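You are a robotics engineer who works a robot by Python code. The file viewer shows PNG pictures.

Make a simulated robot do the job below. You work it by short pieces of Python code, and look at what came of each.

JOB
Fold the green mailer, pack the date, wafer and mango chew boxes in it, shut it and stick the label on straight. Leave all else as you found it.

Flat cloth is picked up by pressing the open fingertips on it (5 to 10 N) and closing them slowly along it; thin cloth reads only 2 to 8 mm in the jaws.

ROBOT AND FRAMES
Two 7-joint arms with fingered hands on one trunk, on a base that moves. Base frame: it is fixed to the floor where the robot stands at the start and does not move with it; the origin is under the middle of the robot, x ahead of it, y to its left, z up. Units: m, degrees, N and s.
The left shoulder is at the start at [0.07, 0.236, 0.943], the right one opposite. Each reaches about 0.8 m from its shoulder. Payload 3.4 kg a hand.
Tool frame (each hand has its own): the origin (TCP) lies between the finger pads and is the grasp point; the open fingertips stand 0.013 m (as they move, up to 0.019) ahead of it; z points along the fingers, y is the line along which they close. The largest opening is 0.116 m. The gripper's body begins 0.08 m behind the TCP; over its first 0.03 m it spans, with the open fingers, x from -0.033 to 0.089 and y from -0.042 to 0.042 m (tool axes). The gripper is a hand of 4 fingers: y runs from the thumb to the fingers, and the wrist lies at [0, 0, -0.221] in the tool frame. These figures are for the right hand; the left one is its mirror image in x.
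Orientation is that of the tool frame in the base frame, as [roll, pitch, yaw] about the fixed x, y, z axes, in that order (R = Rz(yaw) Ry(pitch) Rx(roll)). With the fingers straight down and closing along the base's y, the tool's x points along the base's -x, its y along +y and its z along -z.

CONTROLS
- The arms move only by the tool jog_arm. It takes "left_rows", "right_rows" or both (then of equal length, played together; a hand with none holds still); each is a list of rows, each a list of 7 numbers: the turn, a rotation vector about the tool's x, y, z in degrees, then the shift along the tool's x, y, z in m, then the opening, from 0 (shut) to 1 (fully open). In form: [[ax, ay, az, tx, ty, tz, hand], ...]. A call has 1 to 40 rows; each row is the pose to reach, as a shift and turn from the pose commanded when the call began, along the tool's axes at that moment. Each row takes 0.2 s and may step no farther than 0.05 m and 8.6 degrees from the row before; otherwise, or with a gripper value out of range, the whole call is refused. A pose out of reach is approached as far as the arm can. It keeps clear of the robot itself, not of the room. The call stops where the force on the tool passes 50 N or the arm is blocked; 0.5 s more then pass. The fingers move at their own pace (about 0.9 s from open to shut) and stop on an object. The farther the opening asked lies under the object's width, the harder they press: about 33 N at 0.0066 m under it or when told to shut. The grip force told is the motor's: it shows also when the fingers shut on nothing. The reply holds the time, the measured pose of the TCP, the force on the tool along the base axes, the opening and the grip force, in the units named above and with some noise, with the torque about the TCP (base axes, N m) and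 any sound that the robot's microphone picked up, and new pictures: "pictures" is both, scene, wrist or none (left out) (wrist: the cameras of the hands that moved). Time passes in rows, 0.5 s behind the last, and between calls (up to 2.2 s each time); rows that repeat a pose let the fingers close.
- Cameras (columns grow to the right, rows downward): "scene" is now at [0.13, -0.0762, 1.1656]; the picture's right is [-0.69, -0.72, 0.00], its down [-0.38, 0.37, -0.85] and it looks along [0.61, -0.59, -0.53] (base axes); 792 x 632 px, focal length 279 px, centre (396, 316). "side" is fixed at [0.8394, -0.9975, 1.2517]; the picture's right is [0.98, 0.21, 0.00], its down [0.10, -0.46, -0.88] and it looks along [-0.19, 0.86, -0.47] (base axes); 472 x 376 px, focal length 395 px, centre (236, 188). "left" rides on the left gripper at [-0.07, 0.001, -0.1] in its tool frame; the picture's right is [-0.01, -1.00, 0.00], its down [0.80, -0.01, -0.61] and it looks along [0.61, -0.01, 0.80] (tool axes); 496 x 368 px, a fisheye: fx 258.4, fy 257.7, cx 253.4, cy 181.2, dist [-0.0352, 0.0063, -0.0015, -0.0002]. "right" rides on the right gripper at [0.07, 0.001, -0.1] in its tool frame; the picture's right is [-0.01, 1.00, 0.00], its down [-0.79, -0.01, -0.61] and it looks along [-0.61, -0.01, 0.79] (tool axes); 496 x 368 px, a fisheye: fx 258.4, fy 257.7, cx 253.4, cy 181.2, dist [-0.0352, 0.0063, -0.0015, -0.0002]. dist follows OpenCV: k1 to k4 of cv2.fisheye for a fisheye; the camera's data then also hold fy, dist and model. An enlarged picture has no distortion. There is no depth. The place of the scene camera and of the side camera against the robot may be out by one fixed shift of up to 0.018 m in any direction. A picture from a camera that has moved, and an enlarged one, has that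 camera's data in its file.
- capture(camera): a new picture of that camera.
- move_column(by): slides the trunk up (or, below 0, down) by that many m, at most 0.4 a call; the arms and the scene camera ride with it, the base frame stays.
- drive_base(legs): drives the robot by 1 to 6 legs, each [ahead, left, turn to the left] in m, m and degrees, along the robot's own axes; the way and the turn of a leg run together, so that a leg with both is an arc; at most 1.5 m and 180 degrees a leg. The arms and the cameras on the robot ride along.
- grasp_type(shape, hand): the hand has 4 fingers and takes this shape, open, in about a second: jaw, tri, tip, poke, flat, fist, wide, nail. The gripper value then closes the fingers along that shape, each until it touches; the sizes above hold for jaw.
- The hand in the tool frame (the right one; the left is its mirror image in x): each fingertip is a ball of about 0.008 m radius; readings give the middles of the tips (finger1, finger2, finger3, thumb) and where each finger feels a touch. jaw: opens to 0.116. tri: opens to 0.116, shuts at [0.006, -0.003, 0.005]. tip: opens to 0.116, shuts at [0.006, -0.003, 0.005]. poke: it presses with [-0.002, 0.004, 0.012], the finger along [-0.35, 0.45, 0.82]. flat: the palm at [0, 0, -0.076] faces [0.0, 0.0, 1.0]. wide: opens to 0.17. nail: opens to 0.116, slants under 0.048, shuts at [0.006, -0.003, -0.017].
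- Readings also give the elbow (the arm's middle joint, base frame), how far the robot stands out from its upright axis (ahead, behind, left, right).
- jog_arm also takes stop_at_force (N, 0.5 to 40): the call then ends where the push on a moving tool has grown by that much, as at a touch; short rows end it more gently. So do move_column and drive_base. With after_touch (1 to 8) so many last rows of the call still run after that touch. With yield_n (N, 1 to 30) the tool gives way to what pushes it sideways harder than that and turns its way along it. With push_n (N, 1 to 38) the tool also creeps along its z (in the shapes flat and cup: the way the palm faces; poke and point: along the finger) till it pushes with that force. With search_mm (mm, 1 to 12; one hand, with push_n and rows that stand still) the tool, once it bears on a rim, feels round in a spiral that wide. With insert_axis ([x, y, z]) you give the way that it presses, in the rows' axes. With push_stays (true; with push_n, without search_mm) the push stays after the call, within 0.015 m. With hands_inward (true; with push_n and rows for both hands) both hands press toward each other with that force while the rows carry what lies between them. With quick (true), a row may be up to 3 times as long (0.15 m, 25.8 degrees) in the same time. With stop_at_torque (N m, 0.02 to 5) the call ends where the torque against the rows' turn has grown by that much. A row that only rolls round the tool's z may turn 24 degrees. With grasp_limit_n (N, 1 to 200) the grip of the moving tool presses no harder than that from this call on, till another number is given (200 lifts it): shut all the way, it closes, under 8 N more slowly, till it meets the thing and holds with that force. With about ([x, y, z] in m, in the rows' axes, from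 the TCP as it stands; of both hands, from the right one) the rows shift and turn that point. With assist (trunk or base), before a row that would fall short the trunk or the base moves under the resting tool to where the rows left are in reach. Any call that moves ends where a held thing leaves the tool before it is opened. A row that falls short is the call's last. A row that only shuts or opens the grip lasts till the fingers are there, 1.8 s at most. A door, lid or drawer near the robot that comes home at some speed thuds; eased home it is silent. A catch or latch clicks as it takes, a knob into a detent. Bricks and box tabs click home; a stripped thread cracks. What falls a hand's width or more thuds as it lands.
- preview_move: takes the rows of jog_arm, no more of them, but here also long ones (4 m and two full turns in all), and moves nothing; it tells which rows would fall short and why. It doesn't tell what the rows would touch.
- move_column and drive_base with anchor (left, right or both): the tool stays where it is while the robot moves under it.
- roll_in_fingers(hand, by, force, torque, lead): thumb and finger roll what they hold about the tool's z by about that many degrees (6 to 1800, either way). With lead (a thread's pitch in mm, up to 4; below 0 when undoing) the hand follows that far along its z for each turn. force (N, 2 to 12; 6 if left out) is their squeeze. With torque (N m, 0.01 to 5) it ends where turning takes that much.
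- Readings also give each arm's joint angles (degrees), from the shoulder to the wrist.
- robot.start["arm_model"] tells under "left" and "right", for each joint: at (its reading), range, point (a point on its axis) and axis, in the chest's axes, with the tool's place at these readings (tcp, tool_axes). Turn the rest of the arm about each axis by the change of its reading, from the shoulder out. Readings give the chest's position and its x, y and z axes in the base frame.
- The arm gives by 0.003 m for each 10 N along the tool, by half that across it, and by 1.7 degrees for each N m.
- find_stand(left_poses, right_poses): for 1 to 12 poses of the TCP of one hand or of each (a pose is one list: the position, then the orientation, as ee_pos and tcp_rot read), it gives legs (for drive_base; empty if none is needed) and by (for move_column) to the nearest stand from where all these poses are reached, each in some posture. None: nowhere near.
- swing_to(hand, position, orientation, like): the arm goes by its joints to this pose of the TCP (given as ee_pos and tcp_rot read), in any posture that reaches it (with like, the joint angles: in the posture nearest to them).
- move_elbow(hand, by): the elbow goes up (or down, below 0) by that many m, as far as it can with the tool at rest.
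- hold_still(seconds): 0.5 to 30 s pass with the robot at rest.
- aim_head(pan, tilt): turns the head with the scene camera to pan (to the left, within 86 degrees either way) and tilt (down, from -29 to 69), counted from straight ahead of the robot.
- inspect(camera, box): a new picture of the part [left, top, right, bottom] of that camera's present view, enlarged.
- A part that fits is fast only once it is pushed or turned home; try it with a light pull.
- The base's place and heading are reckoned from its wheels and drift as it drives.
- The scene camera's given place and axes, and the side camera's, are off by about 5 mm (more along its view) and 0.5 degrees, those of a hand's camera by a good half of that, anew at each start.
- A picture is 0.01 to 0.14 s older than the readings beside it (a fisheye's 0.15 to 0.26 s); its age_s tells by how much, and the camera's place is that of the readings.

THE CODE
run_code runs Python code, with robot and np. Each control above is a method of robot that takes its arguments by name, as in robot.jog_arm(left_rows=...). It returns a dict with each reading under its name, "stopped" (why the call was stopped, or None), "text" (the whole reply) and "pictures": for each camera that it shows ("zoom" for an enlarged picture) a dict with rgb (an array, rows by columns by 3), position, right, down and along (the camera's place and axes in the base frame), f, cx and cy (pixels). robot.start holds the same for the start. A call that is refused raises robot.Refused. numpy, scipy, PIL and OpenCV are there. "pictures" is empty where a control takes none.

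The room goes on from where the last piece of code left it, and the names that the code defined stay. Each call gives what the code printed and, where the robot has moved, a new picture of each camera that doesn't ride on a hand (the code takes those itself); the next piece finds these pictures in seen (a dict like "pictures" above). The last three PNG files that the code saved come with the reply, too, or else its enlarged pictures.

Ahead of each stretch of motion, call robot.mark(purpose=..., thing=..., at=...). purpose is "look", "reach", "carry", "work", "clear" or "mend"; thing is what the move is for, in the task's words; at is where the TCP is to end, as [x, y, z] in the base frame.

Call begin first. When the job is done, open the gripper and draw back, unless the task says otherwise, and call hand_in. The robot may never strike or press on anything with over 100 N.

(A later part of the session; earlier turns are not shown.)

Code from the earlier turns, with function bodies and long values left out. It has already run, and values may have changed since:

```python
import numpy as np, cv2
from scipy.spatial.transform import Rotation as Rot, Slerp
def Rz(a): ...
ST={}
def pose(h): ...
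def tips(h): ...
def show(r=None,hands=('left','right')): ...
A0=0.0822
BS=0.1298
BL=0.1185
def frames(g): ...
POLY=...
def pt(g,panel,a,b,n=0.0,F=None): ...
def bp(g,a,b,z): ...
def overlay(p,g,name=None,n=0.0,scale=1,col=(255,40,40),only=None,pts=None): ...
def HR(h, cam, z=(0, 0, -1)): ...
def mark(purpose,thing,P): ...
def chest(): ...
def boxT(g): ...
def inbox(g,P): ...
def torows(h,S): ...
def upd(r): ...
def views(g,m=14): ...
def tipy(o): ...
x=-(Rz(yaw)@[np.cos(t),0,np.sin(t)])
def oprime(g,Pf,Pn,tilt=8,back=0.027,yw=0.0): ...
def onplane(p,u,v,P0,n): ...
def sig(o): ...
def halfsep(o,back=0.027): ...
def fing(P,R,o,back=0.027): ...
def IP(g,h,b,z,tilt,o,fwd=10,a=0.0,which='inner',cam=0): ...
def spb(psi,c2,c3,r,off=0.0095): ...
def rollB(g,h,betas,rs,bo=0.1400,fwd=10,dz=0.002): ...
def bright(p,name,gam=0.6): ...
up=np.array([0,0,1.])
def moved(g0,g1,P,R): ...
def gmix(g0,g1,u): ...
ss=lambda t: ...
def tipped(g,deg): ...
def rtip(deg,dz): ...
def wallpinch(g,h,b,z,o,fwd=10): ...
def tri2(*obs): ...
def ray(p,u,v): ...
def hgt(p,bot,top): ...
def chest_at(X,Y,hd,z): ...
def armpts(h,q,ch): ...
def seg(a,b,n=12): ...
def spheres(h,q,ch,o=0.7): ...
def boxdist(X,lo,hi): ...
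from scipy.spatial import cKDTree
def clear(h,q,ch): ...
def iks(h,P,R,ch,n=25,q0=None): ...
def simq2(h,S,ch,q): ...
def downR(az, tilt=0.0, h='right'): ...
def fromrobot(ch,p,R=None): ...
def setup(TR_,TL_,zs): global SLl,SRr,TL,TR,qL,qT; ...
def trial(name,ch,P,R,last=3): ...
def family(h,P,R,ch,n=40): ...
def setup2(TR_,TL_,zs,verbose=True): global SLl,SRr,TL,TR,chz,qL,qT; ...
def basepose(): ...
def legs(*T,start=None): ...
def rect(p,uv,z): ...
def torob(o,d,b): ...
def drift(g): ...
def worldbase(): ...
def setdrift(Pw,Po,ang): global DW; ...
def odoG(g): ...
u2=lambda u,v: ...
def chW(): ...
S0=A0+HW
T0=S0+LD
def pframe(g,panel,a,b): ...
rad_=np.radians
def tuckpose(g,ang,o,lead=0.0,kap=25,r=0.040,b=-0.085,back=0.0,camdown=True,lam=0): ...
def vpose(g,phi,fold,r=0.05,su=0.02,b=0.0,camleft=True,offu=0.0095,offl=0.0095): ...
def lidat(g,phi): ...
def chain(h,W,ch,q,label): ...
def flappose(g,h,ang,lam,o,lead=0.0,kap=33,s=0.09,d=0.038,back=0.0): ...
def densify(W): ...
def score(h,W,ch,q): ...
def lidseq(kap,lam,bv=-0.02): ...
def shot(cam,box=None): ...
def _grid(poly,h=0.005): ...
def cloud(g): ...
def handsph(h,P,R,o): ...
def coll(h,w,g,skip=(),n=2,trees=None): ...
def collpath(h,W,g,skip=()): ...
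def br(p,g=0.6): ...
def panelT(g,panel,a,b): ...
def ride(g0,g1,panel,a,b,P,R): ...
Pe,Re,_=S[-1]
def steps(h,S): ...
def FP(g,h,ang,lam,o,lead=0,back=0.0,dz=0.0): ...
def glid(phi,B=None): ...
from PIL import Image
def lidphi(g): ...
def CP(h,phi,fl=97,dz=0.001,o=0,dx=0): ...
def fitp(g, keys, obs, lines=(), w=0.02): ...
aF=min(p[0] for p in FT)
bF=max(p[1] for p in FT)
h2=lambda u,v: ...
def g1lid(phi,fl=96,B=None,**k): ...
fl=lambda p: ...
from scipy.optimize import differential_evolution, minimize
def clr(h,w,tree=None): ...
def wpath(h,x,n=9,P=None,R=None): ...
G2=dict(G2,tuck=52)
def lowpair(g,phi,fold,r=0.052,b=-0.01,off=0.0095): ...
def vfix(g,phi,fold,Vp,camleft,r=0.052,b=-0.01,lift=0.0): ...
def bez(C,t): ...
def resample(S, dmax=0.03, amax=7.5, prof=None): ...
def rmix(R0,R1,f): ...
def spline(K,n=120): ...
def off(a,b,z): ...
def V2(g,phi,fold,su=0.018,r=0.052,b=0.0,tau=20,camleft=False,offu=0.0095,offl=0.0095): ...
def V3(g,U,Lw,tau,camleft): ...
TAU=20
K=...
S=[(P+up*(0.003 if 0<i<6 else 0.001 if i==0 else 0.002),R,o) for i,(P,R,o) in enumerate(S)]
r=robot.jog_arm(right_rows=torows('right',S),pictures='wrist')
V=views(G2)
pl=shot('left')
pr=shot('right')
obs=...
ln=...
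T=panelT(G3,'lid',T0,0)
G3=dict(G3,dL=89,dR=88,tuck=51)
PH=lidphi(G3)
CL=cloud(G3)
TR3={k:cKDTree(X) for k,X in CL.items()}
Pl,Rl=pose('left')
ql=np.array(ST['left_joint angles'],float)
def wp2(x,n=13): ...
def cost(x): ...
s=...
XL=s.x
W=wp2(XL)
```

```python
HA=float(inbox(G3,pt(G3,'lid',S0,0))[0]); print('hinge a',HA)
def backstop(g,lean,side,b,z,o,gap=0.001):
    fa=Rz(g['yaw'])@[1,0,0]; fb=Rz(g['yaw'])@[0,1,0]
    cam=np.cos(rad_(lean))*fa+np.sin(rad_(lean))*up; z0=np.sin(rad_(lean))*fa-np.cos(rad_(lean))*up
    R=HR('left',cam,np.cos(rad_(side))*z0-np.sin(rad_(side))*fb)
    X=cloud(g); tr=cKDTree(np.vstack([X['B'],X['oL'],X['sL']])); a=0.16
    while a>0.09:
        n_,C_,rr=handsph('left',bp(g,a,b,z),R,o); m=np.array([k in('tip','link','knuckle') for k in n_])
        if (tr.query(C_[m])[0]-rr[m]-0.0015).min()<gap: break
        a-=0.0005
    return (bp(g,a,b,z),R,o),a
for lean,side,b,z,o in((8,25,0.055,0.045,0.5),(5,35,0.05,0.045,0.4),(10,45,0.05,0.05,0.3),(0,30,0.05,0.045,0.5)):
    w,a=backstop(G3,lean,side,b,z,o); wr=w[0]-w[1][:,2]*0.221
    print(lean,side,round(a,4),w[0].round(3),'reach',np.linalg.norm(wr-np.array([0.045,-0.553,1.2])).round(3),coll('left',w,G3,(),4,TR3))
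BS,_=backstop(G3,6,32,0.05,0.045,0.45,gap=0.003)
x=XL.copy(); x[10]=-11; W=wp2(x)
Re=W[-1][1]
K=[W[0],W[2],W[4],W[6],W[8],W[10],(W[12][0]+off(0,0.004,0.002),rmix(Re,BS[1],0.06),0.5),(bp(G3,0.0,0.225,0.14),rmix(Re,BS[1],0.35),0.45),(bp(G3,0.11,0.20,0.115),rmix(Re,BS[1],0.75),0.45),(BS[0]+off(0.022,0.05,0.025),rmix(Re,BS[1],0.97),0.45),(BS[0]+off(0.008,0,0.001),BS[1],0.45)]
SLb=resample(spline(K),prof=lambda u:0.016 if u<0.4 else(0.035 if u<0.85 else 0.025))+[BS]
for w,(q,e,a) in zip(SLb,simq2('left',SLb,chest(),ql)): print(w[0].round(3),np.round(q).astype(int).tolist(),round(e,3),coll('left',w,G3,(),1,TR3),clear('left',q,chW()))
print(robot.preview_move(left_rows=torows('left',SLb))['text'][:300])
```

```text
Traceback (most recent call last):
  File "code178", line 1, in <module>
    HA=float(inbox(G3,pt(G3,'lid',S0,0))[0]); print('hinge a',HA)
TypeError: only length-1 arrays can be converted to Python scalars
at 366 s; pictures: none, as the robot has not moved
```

```python
print('hinge',inbox(G3,pt(G3,'lid',S0,0)))
def backstop(g,lean,side,b,z,o,gap=0.001):
    fa=Rz(g['yaw'])@[1,0,0]; fb=Rz(g['yaw'])@[0,1,0]
    cam=np.cos(rad_(lean))*fa+np.sin(rad_(lean))*up; z0=np.sin(rad_(lean))*fa-np.cos(rad_(lean))*up
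    R=HR('left',cam,np.cos(rad_(side))*z0-np.sin(rad_(side))*fb)
    X=cloud(g); tr=cKDTree(np.vstack([X['B'],X['oL'],X['sL']])); a=0.16
    while a>0.09:
        n_,C_,rr=handsph('left',bp(g,a,b,z),R,o); m=np.array([k in('tip','link','knuckle') for k in n_])
        if (tr.query(C_[m])[0]-rr[m]-0.0015).min()<gap: break
        a-=0.0005
    return (bp(g,a,b,z),R,o),a
for lean,side,b,z,o in((8,25,0.055,0.045,0.5),(5,35,0.05,0.045,0.4),(10,45,0.05,0.05,0.3),(0,30,0.05,0.045,0.5)):
    w,a=backstop(G3,lean,side,b,z,o); wr=w[0]-w[1][:,2]*0.221
    print(lean,side,round(a,4),w[0].round(3),'reach',np.linalg.norm(wr-np.array([0.045,-0.553,1.2])).round(3),coll('left',w,G3,(),4,TR3))
BS,_=backstop(G3,6,32,0.05,0.045,0.45,gap=0.003)
x=XL.copy(); x[10]=-11; W=wp2(x)
Re=W[-1][1]
K=[W[0],W[2],W[4],W[6],W[8],W[10],(W[12][0]+off(0,0.004,0.002),rmix(Re,BS[1],0.06),0.5),(bp(G3,0.0,0.225,0.14),rmix(Re,BS[1],0.35),0.45),(bp(G3,0.11,0.20,0.115),rmix(Re,BS[1],0.75),0.45),(BS[0]+off(0.022,0.05,0.025),rmix(Re,BS[1],0.97),0.45),(BS[0]+off(0.008,0,0.001),BS[1],0.45)]
SLb=resample(spline(K),prof=lambda u:0.016 if u<0.4 else(0.035 if u<0.85 else 0.025))+[BS]
for w,(q,e,a) in zip(SLb,simq2('left',SLb,chest(),ql)): print(w[0].round(3),np.round(q).astype(int).tolist(),round(e,3),coll('left',w,G3,(),1,TR3),clear('left',q,chW()))
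print(robot.preview_move(left_rows=torows('left',SLb))['text'][:300])
```

```text
hinge [[0.0843 0.     0.0785]]
8 25 0.12 [ 0.607 -0.734  0.866] reach 0.567 [(-0.002, 'B', 'prox'), (-0.001, 'lid', 'prox'), (0.001, 'dL', 'prox'), (0.001, 'oL', 'prox')]
5 35 0.1175 [ 0.604 -0.738  0.866] reach 0.58 [(-0.002, 'B', 'prox'), (-0.002, 'lid', 'prox'), (-0.001, 'dL', 'prox'), (0.001, 'oL', 'prox')]
10 45 0.1195 [ 0.606 -0.738  0.871] reach 0.578 [(-0.003, 'dL', 'block'), (-0.003, 'lid', 'block'), (-0.001, 'B', 'prox'), (-0.001, 'oL', 'prox')]
0 30 0.117 [ 0.603 -0.738  0.866] reach 0.592 [(0.0, 'B', 'prox'), (0.001, 'lid', 'prox'), (0.003, 'dL', 'prox'), (0.004, 'oL', 'knuckle')]
[ 0.48  -0.652  0.93 ] [-2, 46, -27, 124, -162, 27, -45] 0.0 [(0.009, 'tuck', 'prox')] {'card': 0.278, 'disp': 0.596, 'wall': 0.516, 'top': 0.084, 'lid': 0.117}
[ 0.464 -0.648  0.931] [-8, 48, -24, 124, -162, 17, -48] 0.0 [(0.012, 'dL', 'link')] {'card': 0.277, 'disp': 0.59, 'wall': 0.536, 'top': 0.074, 'lid': 0.137}
[ 0.451 -0.641  0.934] [-13, 50, -21, 125, -162, 12, -49] 0.0 [(0.01, 'dL', 'tip')] {'card': 0.276, 'disp': 0.587, 'wall': 0.552, 'top': 0.072, 'lid': 0.153}
[ 0.441 -0.63   0.938] [-17, 53, -17, 126, -162, 8, -49] 0.0 [(0.008, 'dL', 'tip')] {'card': 0.27, 'disp': 0.581, 'wall': 0.562, 'top': 0.073, 'lid': 0.163}
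[ 0.435 -0.615  0.941] [-21, 56, -14, 127, -161, 5, -48] 0.0 [(0.015, 'dL', 'tip')] {'card': 0.259, 'disp': 0.573, 'wall': 0.567, 'top': 0.075, 'lid': 0.17}
[ 0.433 -0.6    0.943] [-24, 61, -10, 128, -158, 4, -46] 0.0 [(0.023, 'dL', 'tip')] {'card': 0.247, 'disp': 0.562, 'wall': 0.567, 'top': 0.081, 'lid': 0.172}
[ 0.437 -0.584  0.946] [-25, 68, -8, 127, -154, 3, -42] 0.0 [(0.031, 'dL', 'tip')] {'card': 0.232, 'disp': 0.547, 'wall': 0.557, 'top': 0.09, 'lid': 0.167}
[ 0.461 -0.565  0.954] [7, 83, -37, 123, -137, 2, -41] 0.0 [(0.044, 'dL', 'tip')] {'card': 0.207, 'disp': 0.516, 'wall': 0.519, 'top': 0.113, 'lid': 0.138}
[ 0.49  -0.556  0.959] [11, 75, -29, 116, -89, 21, -87] 0.0 [(0.057, 'dL', 'tip')] {'card': 0.187, 'disp': 0.49, 'wall': 0.475, 'top': 0.134, 'lid': 0.105}
[ 0.524 -0.553  0.96 ] [25, 65, -33, 106, -89, 39, -86] 0.0 [(0.065, 'dL', 'tip')] {'card': 0.172, 'disp': 0.468, 'wall': 0.426, 'top': 0.149, 'lid': 0.072}
[ 0.555 -0.557  0.956] [37, 56, -37, 94, -91, 52, -86] 0.0 [(0.065, 'dL', 'tip')] {'card': 0.168, 'disp': 0.455, 'wall': 0.38, 'top': 0.16, 'lid': 0.05}
[ 0.584 -0.567  0.948] [47, 46, -42, 81, -92, 63, -86] 0.0 [(0.061, 'dL', 'tip')] {'card': 0.171, 'disp': 0.451, 'wall': 0.337, 'top': 0.161, 'lid': 0.027}
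[ 0.61  -0.587  0.937] [56, 36, -46, 65, -94, 70, -88] 0.0 [(0.049, 'oL', 'tip')] {'card': 0.189, 'disp': 0.459, 'wall': 0.299, 'top': 0.155, 'lid': -0.001}
[ 0.626 -0.614  0.924] [63, 26, -49, 49, -95, 74, -90] 0.0 [(0.032, 'oL', 'tip')] {'card': 0.219, 'disp': 0.478, 'wall': 0.273, 'top': 0.146, 'lid': -0.031}
[ 0.634 -0.645  0.911] [69, 15, -51, 30, -96, 76, -94] 0.0 [(0.029, 'B', 'tip')] {'card': 0.259, 'disp': 0.503, 'wall': 0.258, 'top': 0.135, 'lid': -0.046}
[ 0.635 -0.676  0.897] [75, 4, -53, 11, -94, 75, -100] 0.003 [(0.028, 'B', 'tip')] {'card': 0.301, 'disp': 0.53, 'wall': 0.256, 'top': 0.124, 'lid': -0.046}
[ 0.632 -0.698  0.888] [74, 1, -54, 11, -95, 73, -97] 0.006 [(0.027, 'B', 'tip')] {'card': 0.318, 'disp': 0.55, 'wall': 0.261, 'top': 0.115, 'lid': -0.052}
[ 0.625 -0.72   0.877] [73, -1, -55, 11, -95, 72, -96] 0.006 [(0.018, 'oL', 'prox')] {'card': 0.334, 'disp': 0.568, 'wall': 0.267, 'top': 0.105, 'lid': -0.052}
[ 0.614 -0.739  0.867] [72, -3, -56, 11, -95, 71, -94] 0.004 [(0.008, 'B', 'prox')] {'card': 0.347, 'disp': 0.584, 'wall': 0.275, 'top': 0.095, 'lid': -0.052}
[ 0.606 -0.739  0.866] [72, -3, -56, 11, -95, 72, -94] 0.0 [(0.0, 'B', 'prox')] {'card': 0.347, 'disp': 0.583, 'wall': 0.277, 'top': 0.093, 'lid': -0.052}
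left hand would fall short: row 16, 17, 18, 19 (row 16: the arm is stretched; short by 0.011 m and 1.0 degrees; another posture of the arm reaches the last pose; with assist the robot looks for a place from which the rows are in reach)
left fingertips at the last pose, as now bent (base frame): [[0.
at 366 s; pictures: scene, side
```

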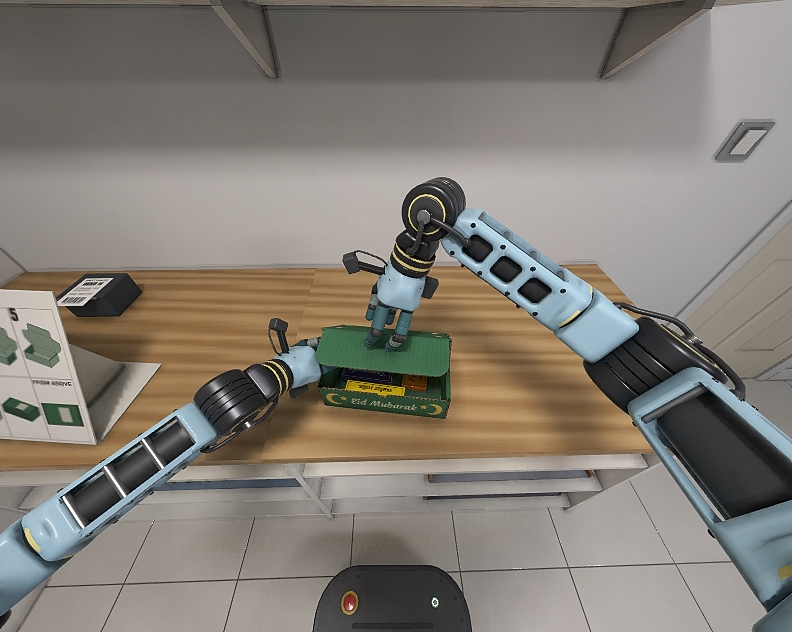

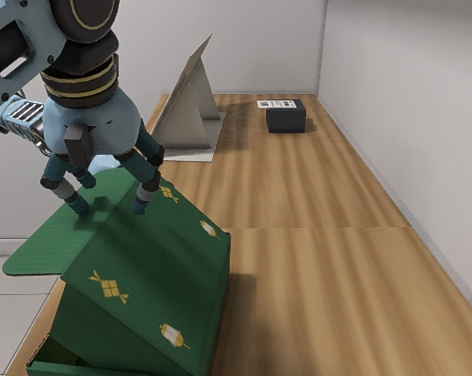

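```python
G56=dict(G3,lid=56+90-G3['B']); C56=cloud(G56); TR56={k:cKDTree(X) for k,X in C56.items()}; ALL56=cKDTree(np.vstack(list(C56.values())))
def backstop(g,lean,side,b,z,o,gap=0.001,tree=None):
    fa=Rz(g['yaw'])@[1,0,0]; fb=Rz(g['yaw'])@[0,1,0]
    cam=np.cos(rad_(lean))*fa+np.sin(rad_(lean))*up; z0=np.sin(rad_(lean))*fa-np.cos(rad_(lean))*up
    R=HR('left',cam,np.cos(rad_(side))*z0-np.sin(rad_(side))*fb); a=0.16
    while a>0.09:
        n_,C_,rr=handsph('left',bp(g,a,b,z),R,o); d=tree.query(C_)[0]-rr-0.0015
        if d.min()<gap: break
        a-=max(0.0003,0.5*(d.min()-gap))
    return (bp(g,a,b,z),R,o),a,[(n_[i],round(float(d[i]),3),inbox(g,C_[i])[0].round(3).tolist()) for i in np.argsort(d)[:3]],min(d[i] for i,k in enumerate(n_) if k in('block','palm','neck'))
for lean,side,b,z,o in((16,15,0.06,0.056,0.3),(16,20,0.06,0.054,0.2),(20,15,0.06,0.056,0.3),(20,10,0.06,0.056,0.5),(14,10,0.07,0.056,0.5),(20,20,0.07,0.054,0.2)):
    w,a,c,blk=backstop(G56,lean,side,b,z,o,tree=ALL56); wr=w[0]-w[1][:,2]*0.221
    print(lean,side,b,z,o,'a',round(a,4),'reach',np.linalg.norm(wr-np.array([0.045,-0.553,1.2])).round(3),wr.round(3),c,round(blk,3))
```

```text
Traceback (most recent call last):
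  File "code180", line 1, in <module>
    G56=dict(G3,lid=56+90-G3['B']); C56=cloud(G56); TR56={k:cKDTree(X) for k,X in C56.items()}; ALL56=cKDTree(np.vstack(list(C56.values())))
                                        ~~~~~^^^^^
  File "code149", line 11, in cloud
    o=pt(g,k,0,0); ea=pt(g,k,1,0)-o; eb=pt(g,k,0,1)-o; out[k]=o+ab[:,:1]*ea+ab[:,1:]*eb
ValueError: setting an array element with a sequence. The requested array has an inhomogeneous shape after 1 dimensions. The detected shape was (3,) + inhomogeneous part.
at 366 s; pictures: none, as the robot has not moved
```

```python
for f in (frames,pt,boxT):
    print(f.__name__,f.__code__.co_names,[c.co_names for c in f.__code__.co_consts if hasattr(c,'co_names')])
print({k:v for k,v in POLY.items() if k in('base','oL','sL','iL','eFL','bot')},list(POLY))
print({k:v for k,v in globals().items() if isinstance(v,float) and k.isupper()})
```

```text
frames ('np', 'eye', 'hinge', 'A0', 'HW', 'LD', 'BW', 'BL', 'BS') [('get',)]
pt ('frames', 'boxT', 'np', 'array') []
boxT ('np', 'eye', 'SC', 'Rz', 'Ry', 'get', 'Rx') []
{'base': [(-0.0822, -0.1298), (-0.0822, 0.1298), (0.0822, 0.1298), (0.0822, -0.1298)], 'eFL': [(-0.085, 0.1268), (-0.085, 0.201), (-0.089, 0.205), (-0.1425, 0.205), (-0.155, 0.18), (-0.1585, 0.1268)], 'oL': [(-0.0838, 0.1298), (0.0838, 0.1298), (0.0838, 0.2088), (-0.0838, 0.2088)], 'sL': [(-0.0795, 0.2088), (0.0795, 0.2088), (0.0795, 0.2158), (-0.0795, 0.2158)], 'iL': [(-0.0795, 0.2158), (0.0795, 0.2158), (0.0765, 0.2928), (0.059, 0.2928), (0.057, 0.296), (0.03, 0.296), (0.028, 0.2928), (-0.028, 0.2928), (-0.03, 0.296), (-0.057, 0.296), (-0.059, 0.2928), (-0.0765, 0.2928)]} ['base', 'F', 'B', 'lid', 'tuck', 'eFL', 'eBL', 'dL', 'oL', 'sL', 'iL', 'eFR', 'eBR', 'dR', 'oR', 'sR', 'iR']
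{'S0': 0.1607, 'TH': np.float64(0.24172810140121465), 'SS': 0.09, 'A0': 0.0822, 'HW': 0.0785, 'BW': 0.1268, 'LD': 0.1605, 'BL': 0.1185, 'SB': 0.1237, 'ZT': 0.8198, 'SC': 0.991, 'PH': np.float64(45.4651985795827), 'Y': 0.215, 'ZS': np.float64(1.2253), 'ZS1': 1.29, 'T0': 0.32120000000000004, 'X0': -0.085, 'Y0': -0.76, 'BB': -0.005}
at 366 s; pictures: none, as the robot has not moved
```

```python
BS=0.1298
print(max(abs(cloud(G3)[k]-CL[k]).max() for k in CL))
G56=dict(G3,lid=56+90-G3['B']); C56=cloud(G56); TR56={k:cKDTree(X) for k,X in C56.items()}; ALL56=cKDTree(np.vstack(list(C56.values())))
def backstop(g,lean,side,b,z,o,gap=0.001,tree=None):
    fa=Rz(g['yaw'])@[1,0,0]; fb=Rz(g['yaw'])@[0,1,0]
    cam=np.cos(rad_(lean))*fa+np.sin(rad_(lean))*up; z0=np.sin(rad_(lean))*fa-np.cos(rad_(lean))*up
    R=HR('left',cam,np.cos(rad_(side))*z0-np.sin(rad_(side))*fb); a=0.16
    while a>0.09:
        n_,C_,rr=handsph('left',bp(g,a,b,z),R,o); d=tree.query(C_)[0]-rr-0.0015
        if d.min()<gap: break
        a-=max(0.0003,0.5*(d.min()-gap))
    return (bp(g,a,b,z),R,o),a,[(n_[i],round(float(d[i]),3),inbox(g,C_[i])[0].round(3).tolist()) for i in np.argsort(d)[:3]],min(d[i] for i,k in enumerate(n_) if k in('block','palm','neck'))
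for lean,side,b,z,o in((16,15,0.06,0.056,0.3),(16,20,0.06,0.054,0.2),(20,15,0.06,0.056,0.3),(20,10,0.06,0.056,0.5),(14,10,0.07,0.056,0.5),(20,20,0.07,0.054,0.2)):
    w,a,c,blk=backstop(G56,lean,side,b,z,o,tree=ALL56); wr=w[0]-w[1][:,2]*0.221
    print(lean,side,b,z,o,'a',round(a,4),'reach',np.linalg.norm(wr-np.array([0.045,-0.553,1.2])).round(3),wr.round(3),c,round(blk,3))
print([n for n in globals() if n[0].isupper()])
```

```text
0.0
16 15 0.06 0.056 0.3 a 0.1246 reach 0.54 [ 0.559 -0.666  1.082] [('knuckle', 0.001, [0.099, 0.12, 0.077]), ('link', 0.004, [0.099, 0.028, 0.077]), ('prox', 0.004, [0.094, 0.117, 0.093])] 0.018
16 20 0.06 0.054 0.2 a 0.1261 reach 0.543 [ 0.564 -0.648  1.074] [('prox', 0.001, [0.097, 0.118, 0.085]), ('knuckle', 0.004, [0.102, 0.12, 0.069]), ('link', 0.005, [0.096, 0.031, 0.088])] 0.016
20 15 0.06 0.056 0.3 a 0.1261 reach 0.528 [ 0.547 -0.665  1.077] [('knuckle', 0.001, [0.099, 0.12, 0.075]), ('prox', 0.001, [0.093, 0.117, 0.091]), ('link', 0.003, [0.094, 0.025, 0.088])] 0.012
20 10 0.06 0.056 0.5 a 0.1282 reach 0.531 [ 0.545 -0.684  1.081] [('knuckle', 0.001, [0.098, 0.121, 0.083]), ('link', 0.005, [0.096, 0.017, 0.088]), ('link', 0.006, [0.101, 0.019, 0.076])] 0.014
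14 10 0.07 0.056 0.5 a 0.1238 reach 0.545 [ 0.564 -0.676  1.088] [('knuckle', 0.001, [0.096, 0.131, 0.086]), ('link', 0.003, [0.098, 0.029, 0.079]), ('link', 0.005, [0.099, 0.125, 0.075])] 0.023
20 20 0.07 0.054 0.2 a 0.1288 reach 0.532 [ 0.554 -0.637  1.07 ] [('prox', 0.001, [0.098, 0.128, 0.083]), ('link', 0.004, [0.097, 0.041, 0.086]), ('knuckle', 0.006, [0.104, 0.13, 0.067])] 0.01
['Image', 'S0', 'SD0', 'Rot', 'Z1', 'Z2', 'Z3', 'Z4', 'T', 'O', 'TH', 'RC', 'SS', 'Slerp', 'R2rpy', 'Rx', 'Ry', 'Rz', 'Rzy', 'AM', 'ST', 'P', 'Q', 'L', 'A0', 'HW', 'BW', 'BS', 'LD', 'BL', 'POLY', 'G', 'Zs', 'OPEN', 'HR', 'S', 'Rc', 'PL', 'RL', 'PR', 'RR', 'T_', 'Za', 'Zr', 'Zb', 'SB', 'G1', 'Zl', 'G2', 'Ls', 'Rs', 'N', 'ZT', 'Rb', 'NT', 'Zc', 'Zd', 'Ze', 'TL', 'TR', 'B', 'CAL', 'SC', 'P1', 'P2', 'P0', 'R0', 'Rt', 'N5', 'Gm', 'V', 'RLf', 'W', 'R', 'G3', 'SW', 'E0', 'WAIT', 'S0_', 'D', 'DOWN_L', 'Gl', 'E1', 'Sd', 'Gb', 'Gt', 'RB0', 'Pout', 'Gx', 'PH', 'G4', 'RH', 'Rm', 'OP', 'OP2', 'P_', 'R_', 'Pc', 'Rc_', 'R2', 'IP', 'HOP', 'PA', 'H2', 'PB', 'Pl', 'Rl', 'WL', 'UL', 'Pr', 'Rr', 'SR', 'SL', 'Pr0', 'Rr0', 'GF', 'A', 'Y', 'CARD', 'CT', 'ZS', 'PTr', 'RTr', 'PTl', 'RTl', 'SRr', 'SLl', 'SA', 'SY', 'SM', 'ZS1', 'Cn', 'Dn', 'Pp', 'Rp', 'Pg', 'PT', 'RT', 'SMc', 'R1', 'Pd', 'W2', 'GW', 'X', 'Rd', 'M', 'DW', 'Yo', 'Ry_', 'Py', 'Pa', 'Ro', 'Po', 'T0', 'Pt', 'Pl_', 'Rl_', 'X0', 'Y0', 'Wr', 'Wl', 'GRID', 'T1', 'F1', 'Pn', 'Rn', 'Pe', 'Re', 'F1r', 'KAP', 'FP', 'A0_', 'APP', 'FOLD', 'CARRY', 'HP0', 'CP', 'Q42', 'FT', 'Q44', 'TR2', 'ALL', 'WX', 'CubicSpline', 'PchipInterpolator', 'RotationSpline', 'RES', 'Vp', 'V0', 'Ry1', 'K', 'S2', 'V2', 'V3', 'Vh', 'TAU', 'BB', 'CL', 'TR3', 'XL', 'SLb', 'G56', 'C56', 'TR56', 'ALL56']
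at 366 s; pictures: none, as the robot has not moved
```

```python
BB=0.0
Vh=V2(G3,PH+0.5,51,su=0.005,r=0.052,tau=TAU,camleft=True,offl=0.013,b=BB)
P0_,R0_=pose('right'); o0=0.0466/0.116
SRa=[(P0_+(Vh[0]-P0_)*f+up*0.002*np.sin(np.pi*f),rmix(R0_,Vh[1],f),o0+(Vh[2]-o0)*f) for f in(0.35,0.75,1.0)]
mark('reach','mailer lid (front edge)',Vh[0])
r=robot.jog_arm(right_rows=torows('right',SRa)); upd(r); show(r,('right',))
T=panelT(G3,'lid',T0,0); print([(np.linalg.inv(T)@np.r_[t,1])[:3].round(4) for t in tips('right')], ST.get('right_touch'))
```

```text
t 367.0 stopped: None
R P [ 0.4345 -0.7547  1.0244] z [-0.01  0.34 -0.94] y [ 0.99 -0.1  -0.05] F [ 0.3 -0.1  0.7] op 0.047 g 0.1 q [68, 17, -58, 94, -102, 96, -104] elb [ 0.3  -1.08  1.11]
   | left_touch: [[-0.0166, -0.0045, 0.0003], [0.0188, 0.0009, 0.002], [0.0189, -0.0024, 0.0004], [-0.0177, -0.0089, 0.0011]]
   | right_touch: [-, [-0.0203, 0.0275, 0.009], -, -]
   | right joints allow a turn about the tool's z of: [280.0, -60.0]
[array([ 0.0032,  0.0347, -0.0181]), array([-0.0062, -0.0007, -0.0091]), array([ 0.0401, -0.0007,  0.0335]), array([0.0489, 0.0338, 0.0232])] [None, [-0.0203, 0.0275, 0.009], None, None]
at 367 s; pictures: scene, side
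```

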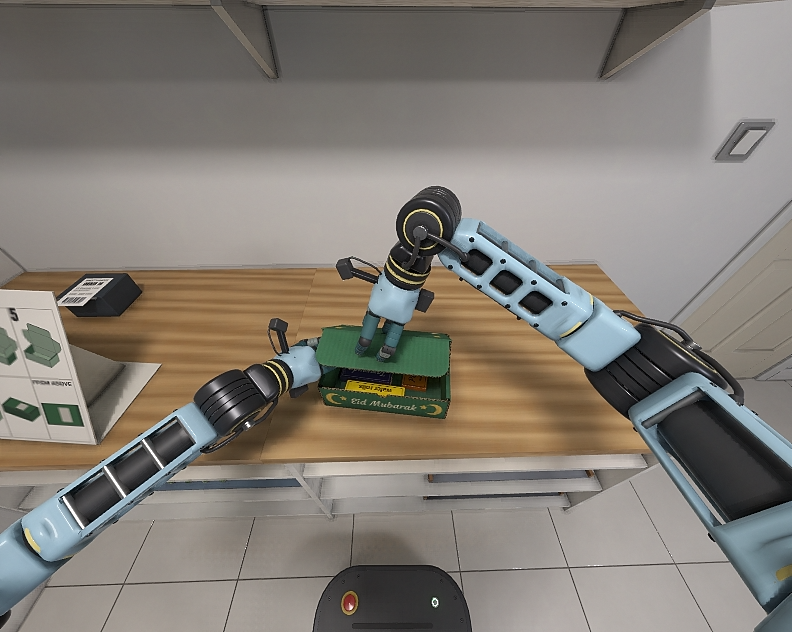

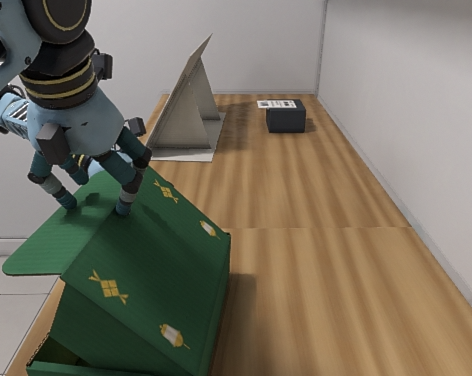

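```python
BK,aBK,c_,_=backstop(G56,16,15,0.05,0.052,0.3,gap=0.002,tree=ALL56); print(aBK,c_)
Pl,Rl=pose('left'); x=XL.copy(); x[10]=-11; W=wp2(x); Re=W[-1][1]
K=[(W[0][0],W[0][1],0.3),W[2],W[4],W[6],W[8],W[10],(W[12][0]+off(0,0.004,0.002),rmix(Re,BK[1],0.06),0.5),(bp(G3,-0.005,0.222,0.14),rmix(Re,BK[1],0.33),0.42),(bp(G3,0.085,0.20,0.135),rmix(Re,BK[1],0.72),0.33),(BK[0]+off(0.012,0.055,0.055),rmix(Re,BK[1],0.96),0.3),(BK[0]+off(0.008,0.005,0.008),BK[1],0.3)]
SLb=resample(spline(K),prof=lambda u:0.016 if u<0.4 else(0.035 if u<0.85 else 0.025))+[BK]
ql=np.array(ST['left_joint angles'],float)
for i,(w,(q,e,a)) in enumerate(zip(SLb,simq2('left',SLb,chest(),ql))): print(i,inbox(G3,w[0])[0].round(3),np.round(q).astype(int).tolist(),round(e,3),coll('left',w,G3,(),1,TR3),coll('left',w,G56,(),1,TR56))
print(robot.preview_move(left_rows=torows('left',SLb))['text'][:200])
```

```text
0.12646031114424008 [('prox', 0.002, [0.096, 0.107, 0.089]), ('knuckle', 0.003, [0.1, 0.11, 0.073]), ('link', 0.004, [0.097, 0.015, 0.086])]
0 [-0.015  0.123  0.11 ] [-1, 46, -27, 124, -162, 28, -44] 0.0 [(0.009, 'tuck', 'prox')] [(-0.011, 'tuck', 'prox')]
1 [-0.03   0.125  0.11 ] [-7, 48, -24, 124, -162, 18, -48] 0.0 [(0.012, 'dL', 'link')] [(-0.011, 'tuck', 'knuckle')]
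2 [-0.044  0.13   0.113] [-12, 50, -21, 125, -162, 12, -49] 0.0 [(0.011, 'dL', 'tip')] [(-0.008, 'tuck', 'link')]
3 [-0.056  0.14   0.117] [-17, 53, -18, 126, -162, 8, -49] 0.0 [(0.008, 'dL', 'tip')] [(-0.007, 'tuck', 'link')]
4 [-0.063  0.153  0.12 ] [-21, 56, -14, 127, -161, 6, -48] 0.0 [(0.013, 'dL', 'tip')] [(0.002, 'tuck', 'link')]
5 [-0.069  0.167  0.122] [-24, 59, -11, 128, -159, 4, -47] 0.0 [(0.021, 'dL', 'tip')] [(0.015, 'tuck', 'link')]
6 [-0.068  0.182  0.125] [-26, 64, -8, 128, -156, 4, -44] 0.0 [(0.028, 'dL', 'tip')] [(0.029, 'dL', 'tip')]
7 [-0.047  0.205  0.132] [-15, 76, -14, 126, -147, 7, -40] 0.0 [(0.04, 'dL', 'tip')] [(0.041, 'dL', 'tip')]
8 [-0.017  0.219  0.138] [5, 75, -25, 121, -115, 20, -66] 0.0 [(0.055, 'dL', 'tip')] [(0.056, 'dL', 'tip')]
9 [0.015 0.224 0.141] [20, 66, -30, 114, -109, 37, -72] 0.0 [(0.061, 'dL', 'knuckle')] [(0.061, 'dL', 'knuckle')]
10 [0.042 0.222 0.141] [32, 57, -34, 106, -110, 51, -72] 0.0 [(0.058, 'dL', 'knuckle')] [(0.062, 'dL', 'knuckle')]
11 [0.068 0.212 0.138] [42, 49, -39, 96, -112, 62, -71] 0.0 [(0.051, 'dL', 'knuckle')] [(0.059, 'dL', 'tip')]
12 [0.094 0.191 0.133] [51, 39, -44, 85, -115, 70, -71] 0.0 [(0.043, 'dL', 'link')] [(0.048, 'dL', 'tip')]
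13 [0.114 0.164 0.128] [57, 31, -47, 75, -117, 74, -70] 0.0 [(0.034, 'dL', 'tip')] [(0.036, 'oL', 'tip')]
14 [0.129 0.135 0.12 ] [62, 23, -50, 65, -118, 76, -70] 0.0 [(0.035, 'B', 'tip')] [(0.035, 'B', 'tip')]
15 [0.138 0.108 0.109] [65, 16, -52, 56, -119, 76, -70] 0.0 [(0.032, 'B', 'tip')] [(0.032, 'B', 'tip')]
16 [0.14  0.088 0.095] [66, 12, -53, 51, -120, 75, -70] 0.0 [(0.028, 'B', 'link')] [(0.028, 'B', 'link')]
17 [0.139 0.07  0.078] [65, 9, -54, 48, -121, 74, -70] 0.0 [(0.021, 'B', 'knuckle')] [(0.021, 'B', 'knuckle')]
18 [0.135 0.055 0.06 ] [64, 7, -55, 47, -122, 72, -69] 0.0 [(0.011, 'B', 'knuckle')] [(0.011, 'B', 'knuckle')]
19 [0.126 0.05  0.052] [62, 8, -56, 50, -123, 72, -67] 0.0 [(0.002, 'B', 'prox')] [(0.002, 'B', 'prox')]
every row is in reach
left fingertips at the last pose, as now bent (base frame): [[0.789, -0.569, 0.879], [0.754, -0.569, 0.865], [0.755, -0.581, 0.867], [0.791, -0.581, 0.877]]
at 367 s; pictures: scene, side
```

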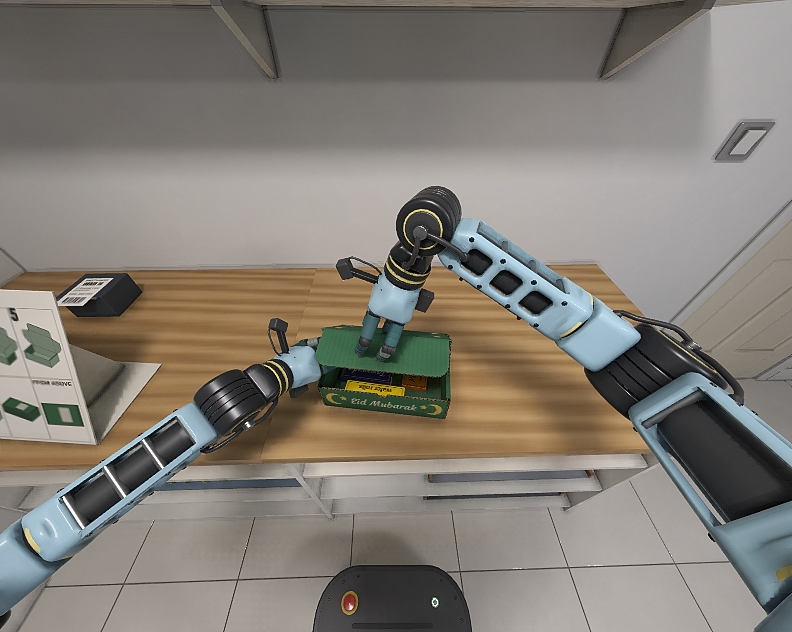

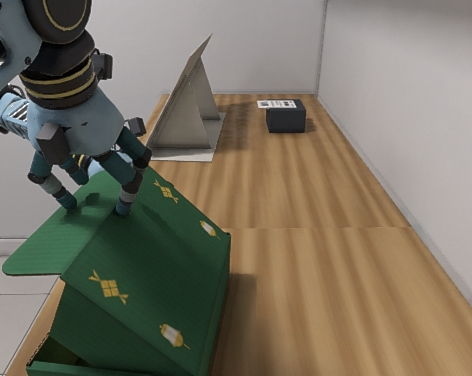

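```python
rows=[[0,0,0,0,0,0,0.3]]+torows('left',SLb[:14])
mark('reach','mailer (steady its back wall)',SLb[13][0])
r=robot.jog_arm(left_rows=rows); upd(r); show(r)
V=views(G3)
overlay(V[0],G3,'o1.png',scale=2); overlay(V[1],G3,'o2.png',scale=2)
pl=shot('left'); pr=shot('right')
Image.fromarray(np.hstack([pl['rgb'],pr['rgb']])).resize((1984,736),Image.LANCZOS).point(lambda v:255*(v/255)**0.6).save('o3.png')
```

```text
t 371.6 stopped: None
L P [ 0.6126 -0.6248  0.9469] z [ 0.37 -0.35 -0.86] y [ 0.22  0.93 -0.29] F [ 0.2  0.9 -0.1] op 0.036 g 0.0 q [57, 31, -47, 76, -117, 74, -70] elb [ 0.25 -0.43  1.09]
R P [ 0.4349 -0.7545  1.0242] z [-0.01  0.35 -0.94] y [ 0.99 -0.1  -0.05] F [1.4 0.2 0.8] op 0.0469 g 0.0 q [67, 17, -57, 95, -103, 97, -104] elb [ 0.3  -1.08  1.11]
   | right_touch: [-, [-0.0196, 0.0272, 0.0098], -, -]
   | left joints allow a turn about the tool's z of: [100.0, -260.0]
at 372 s; pictures: scene, side, o1.png, o2.png, o3.png
```

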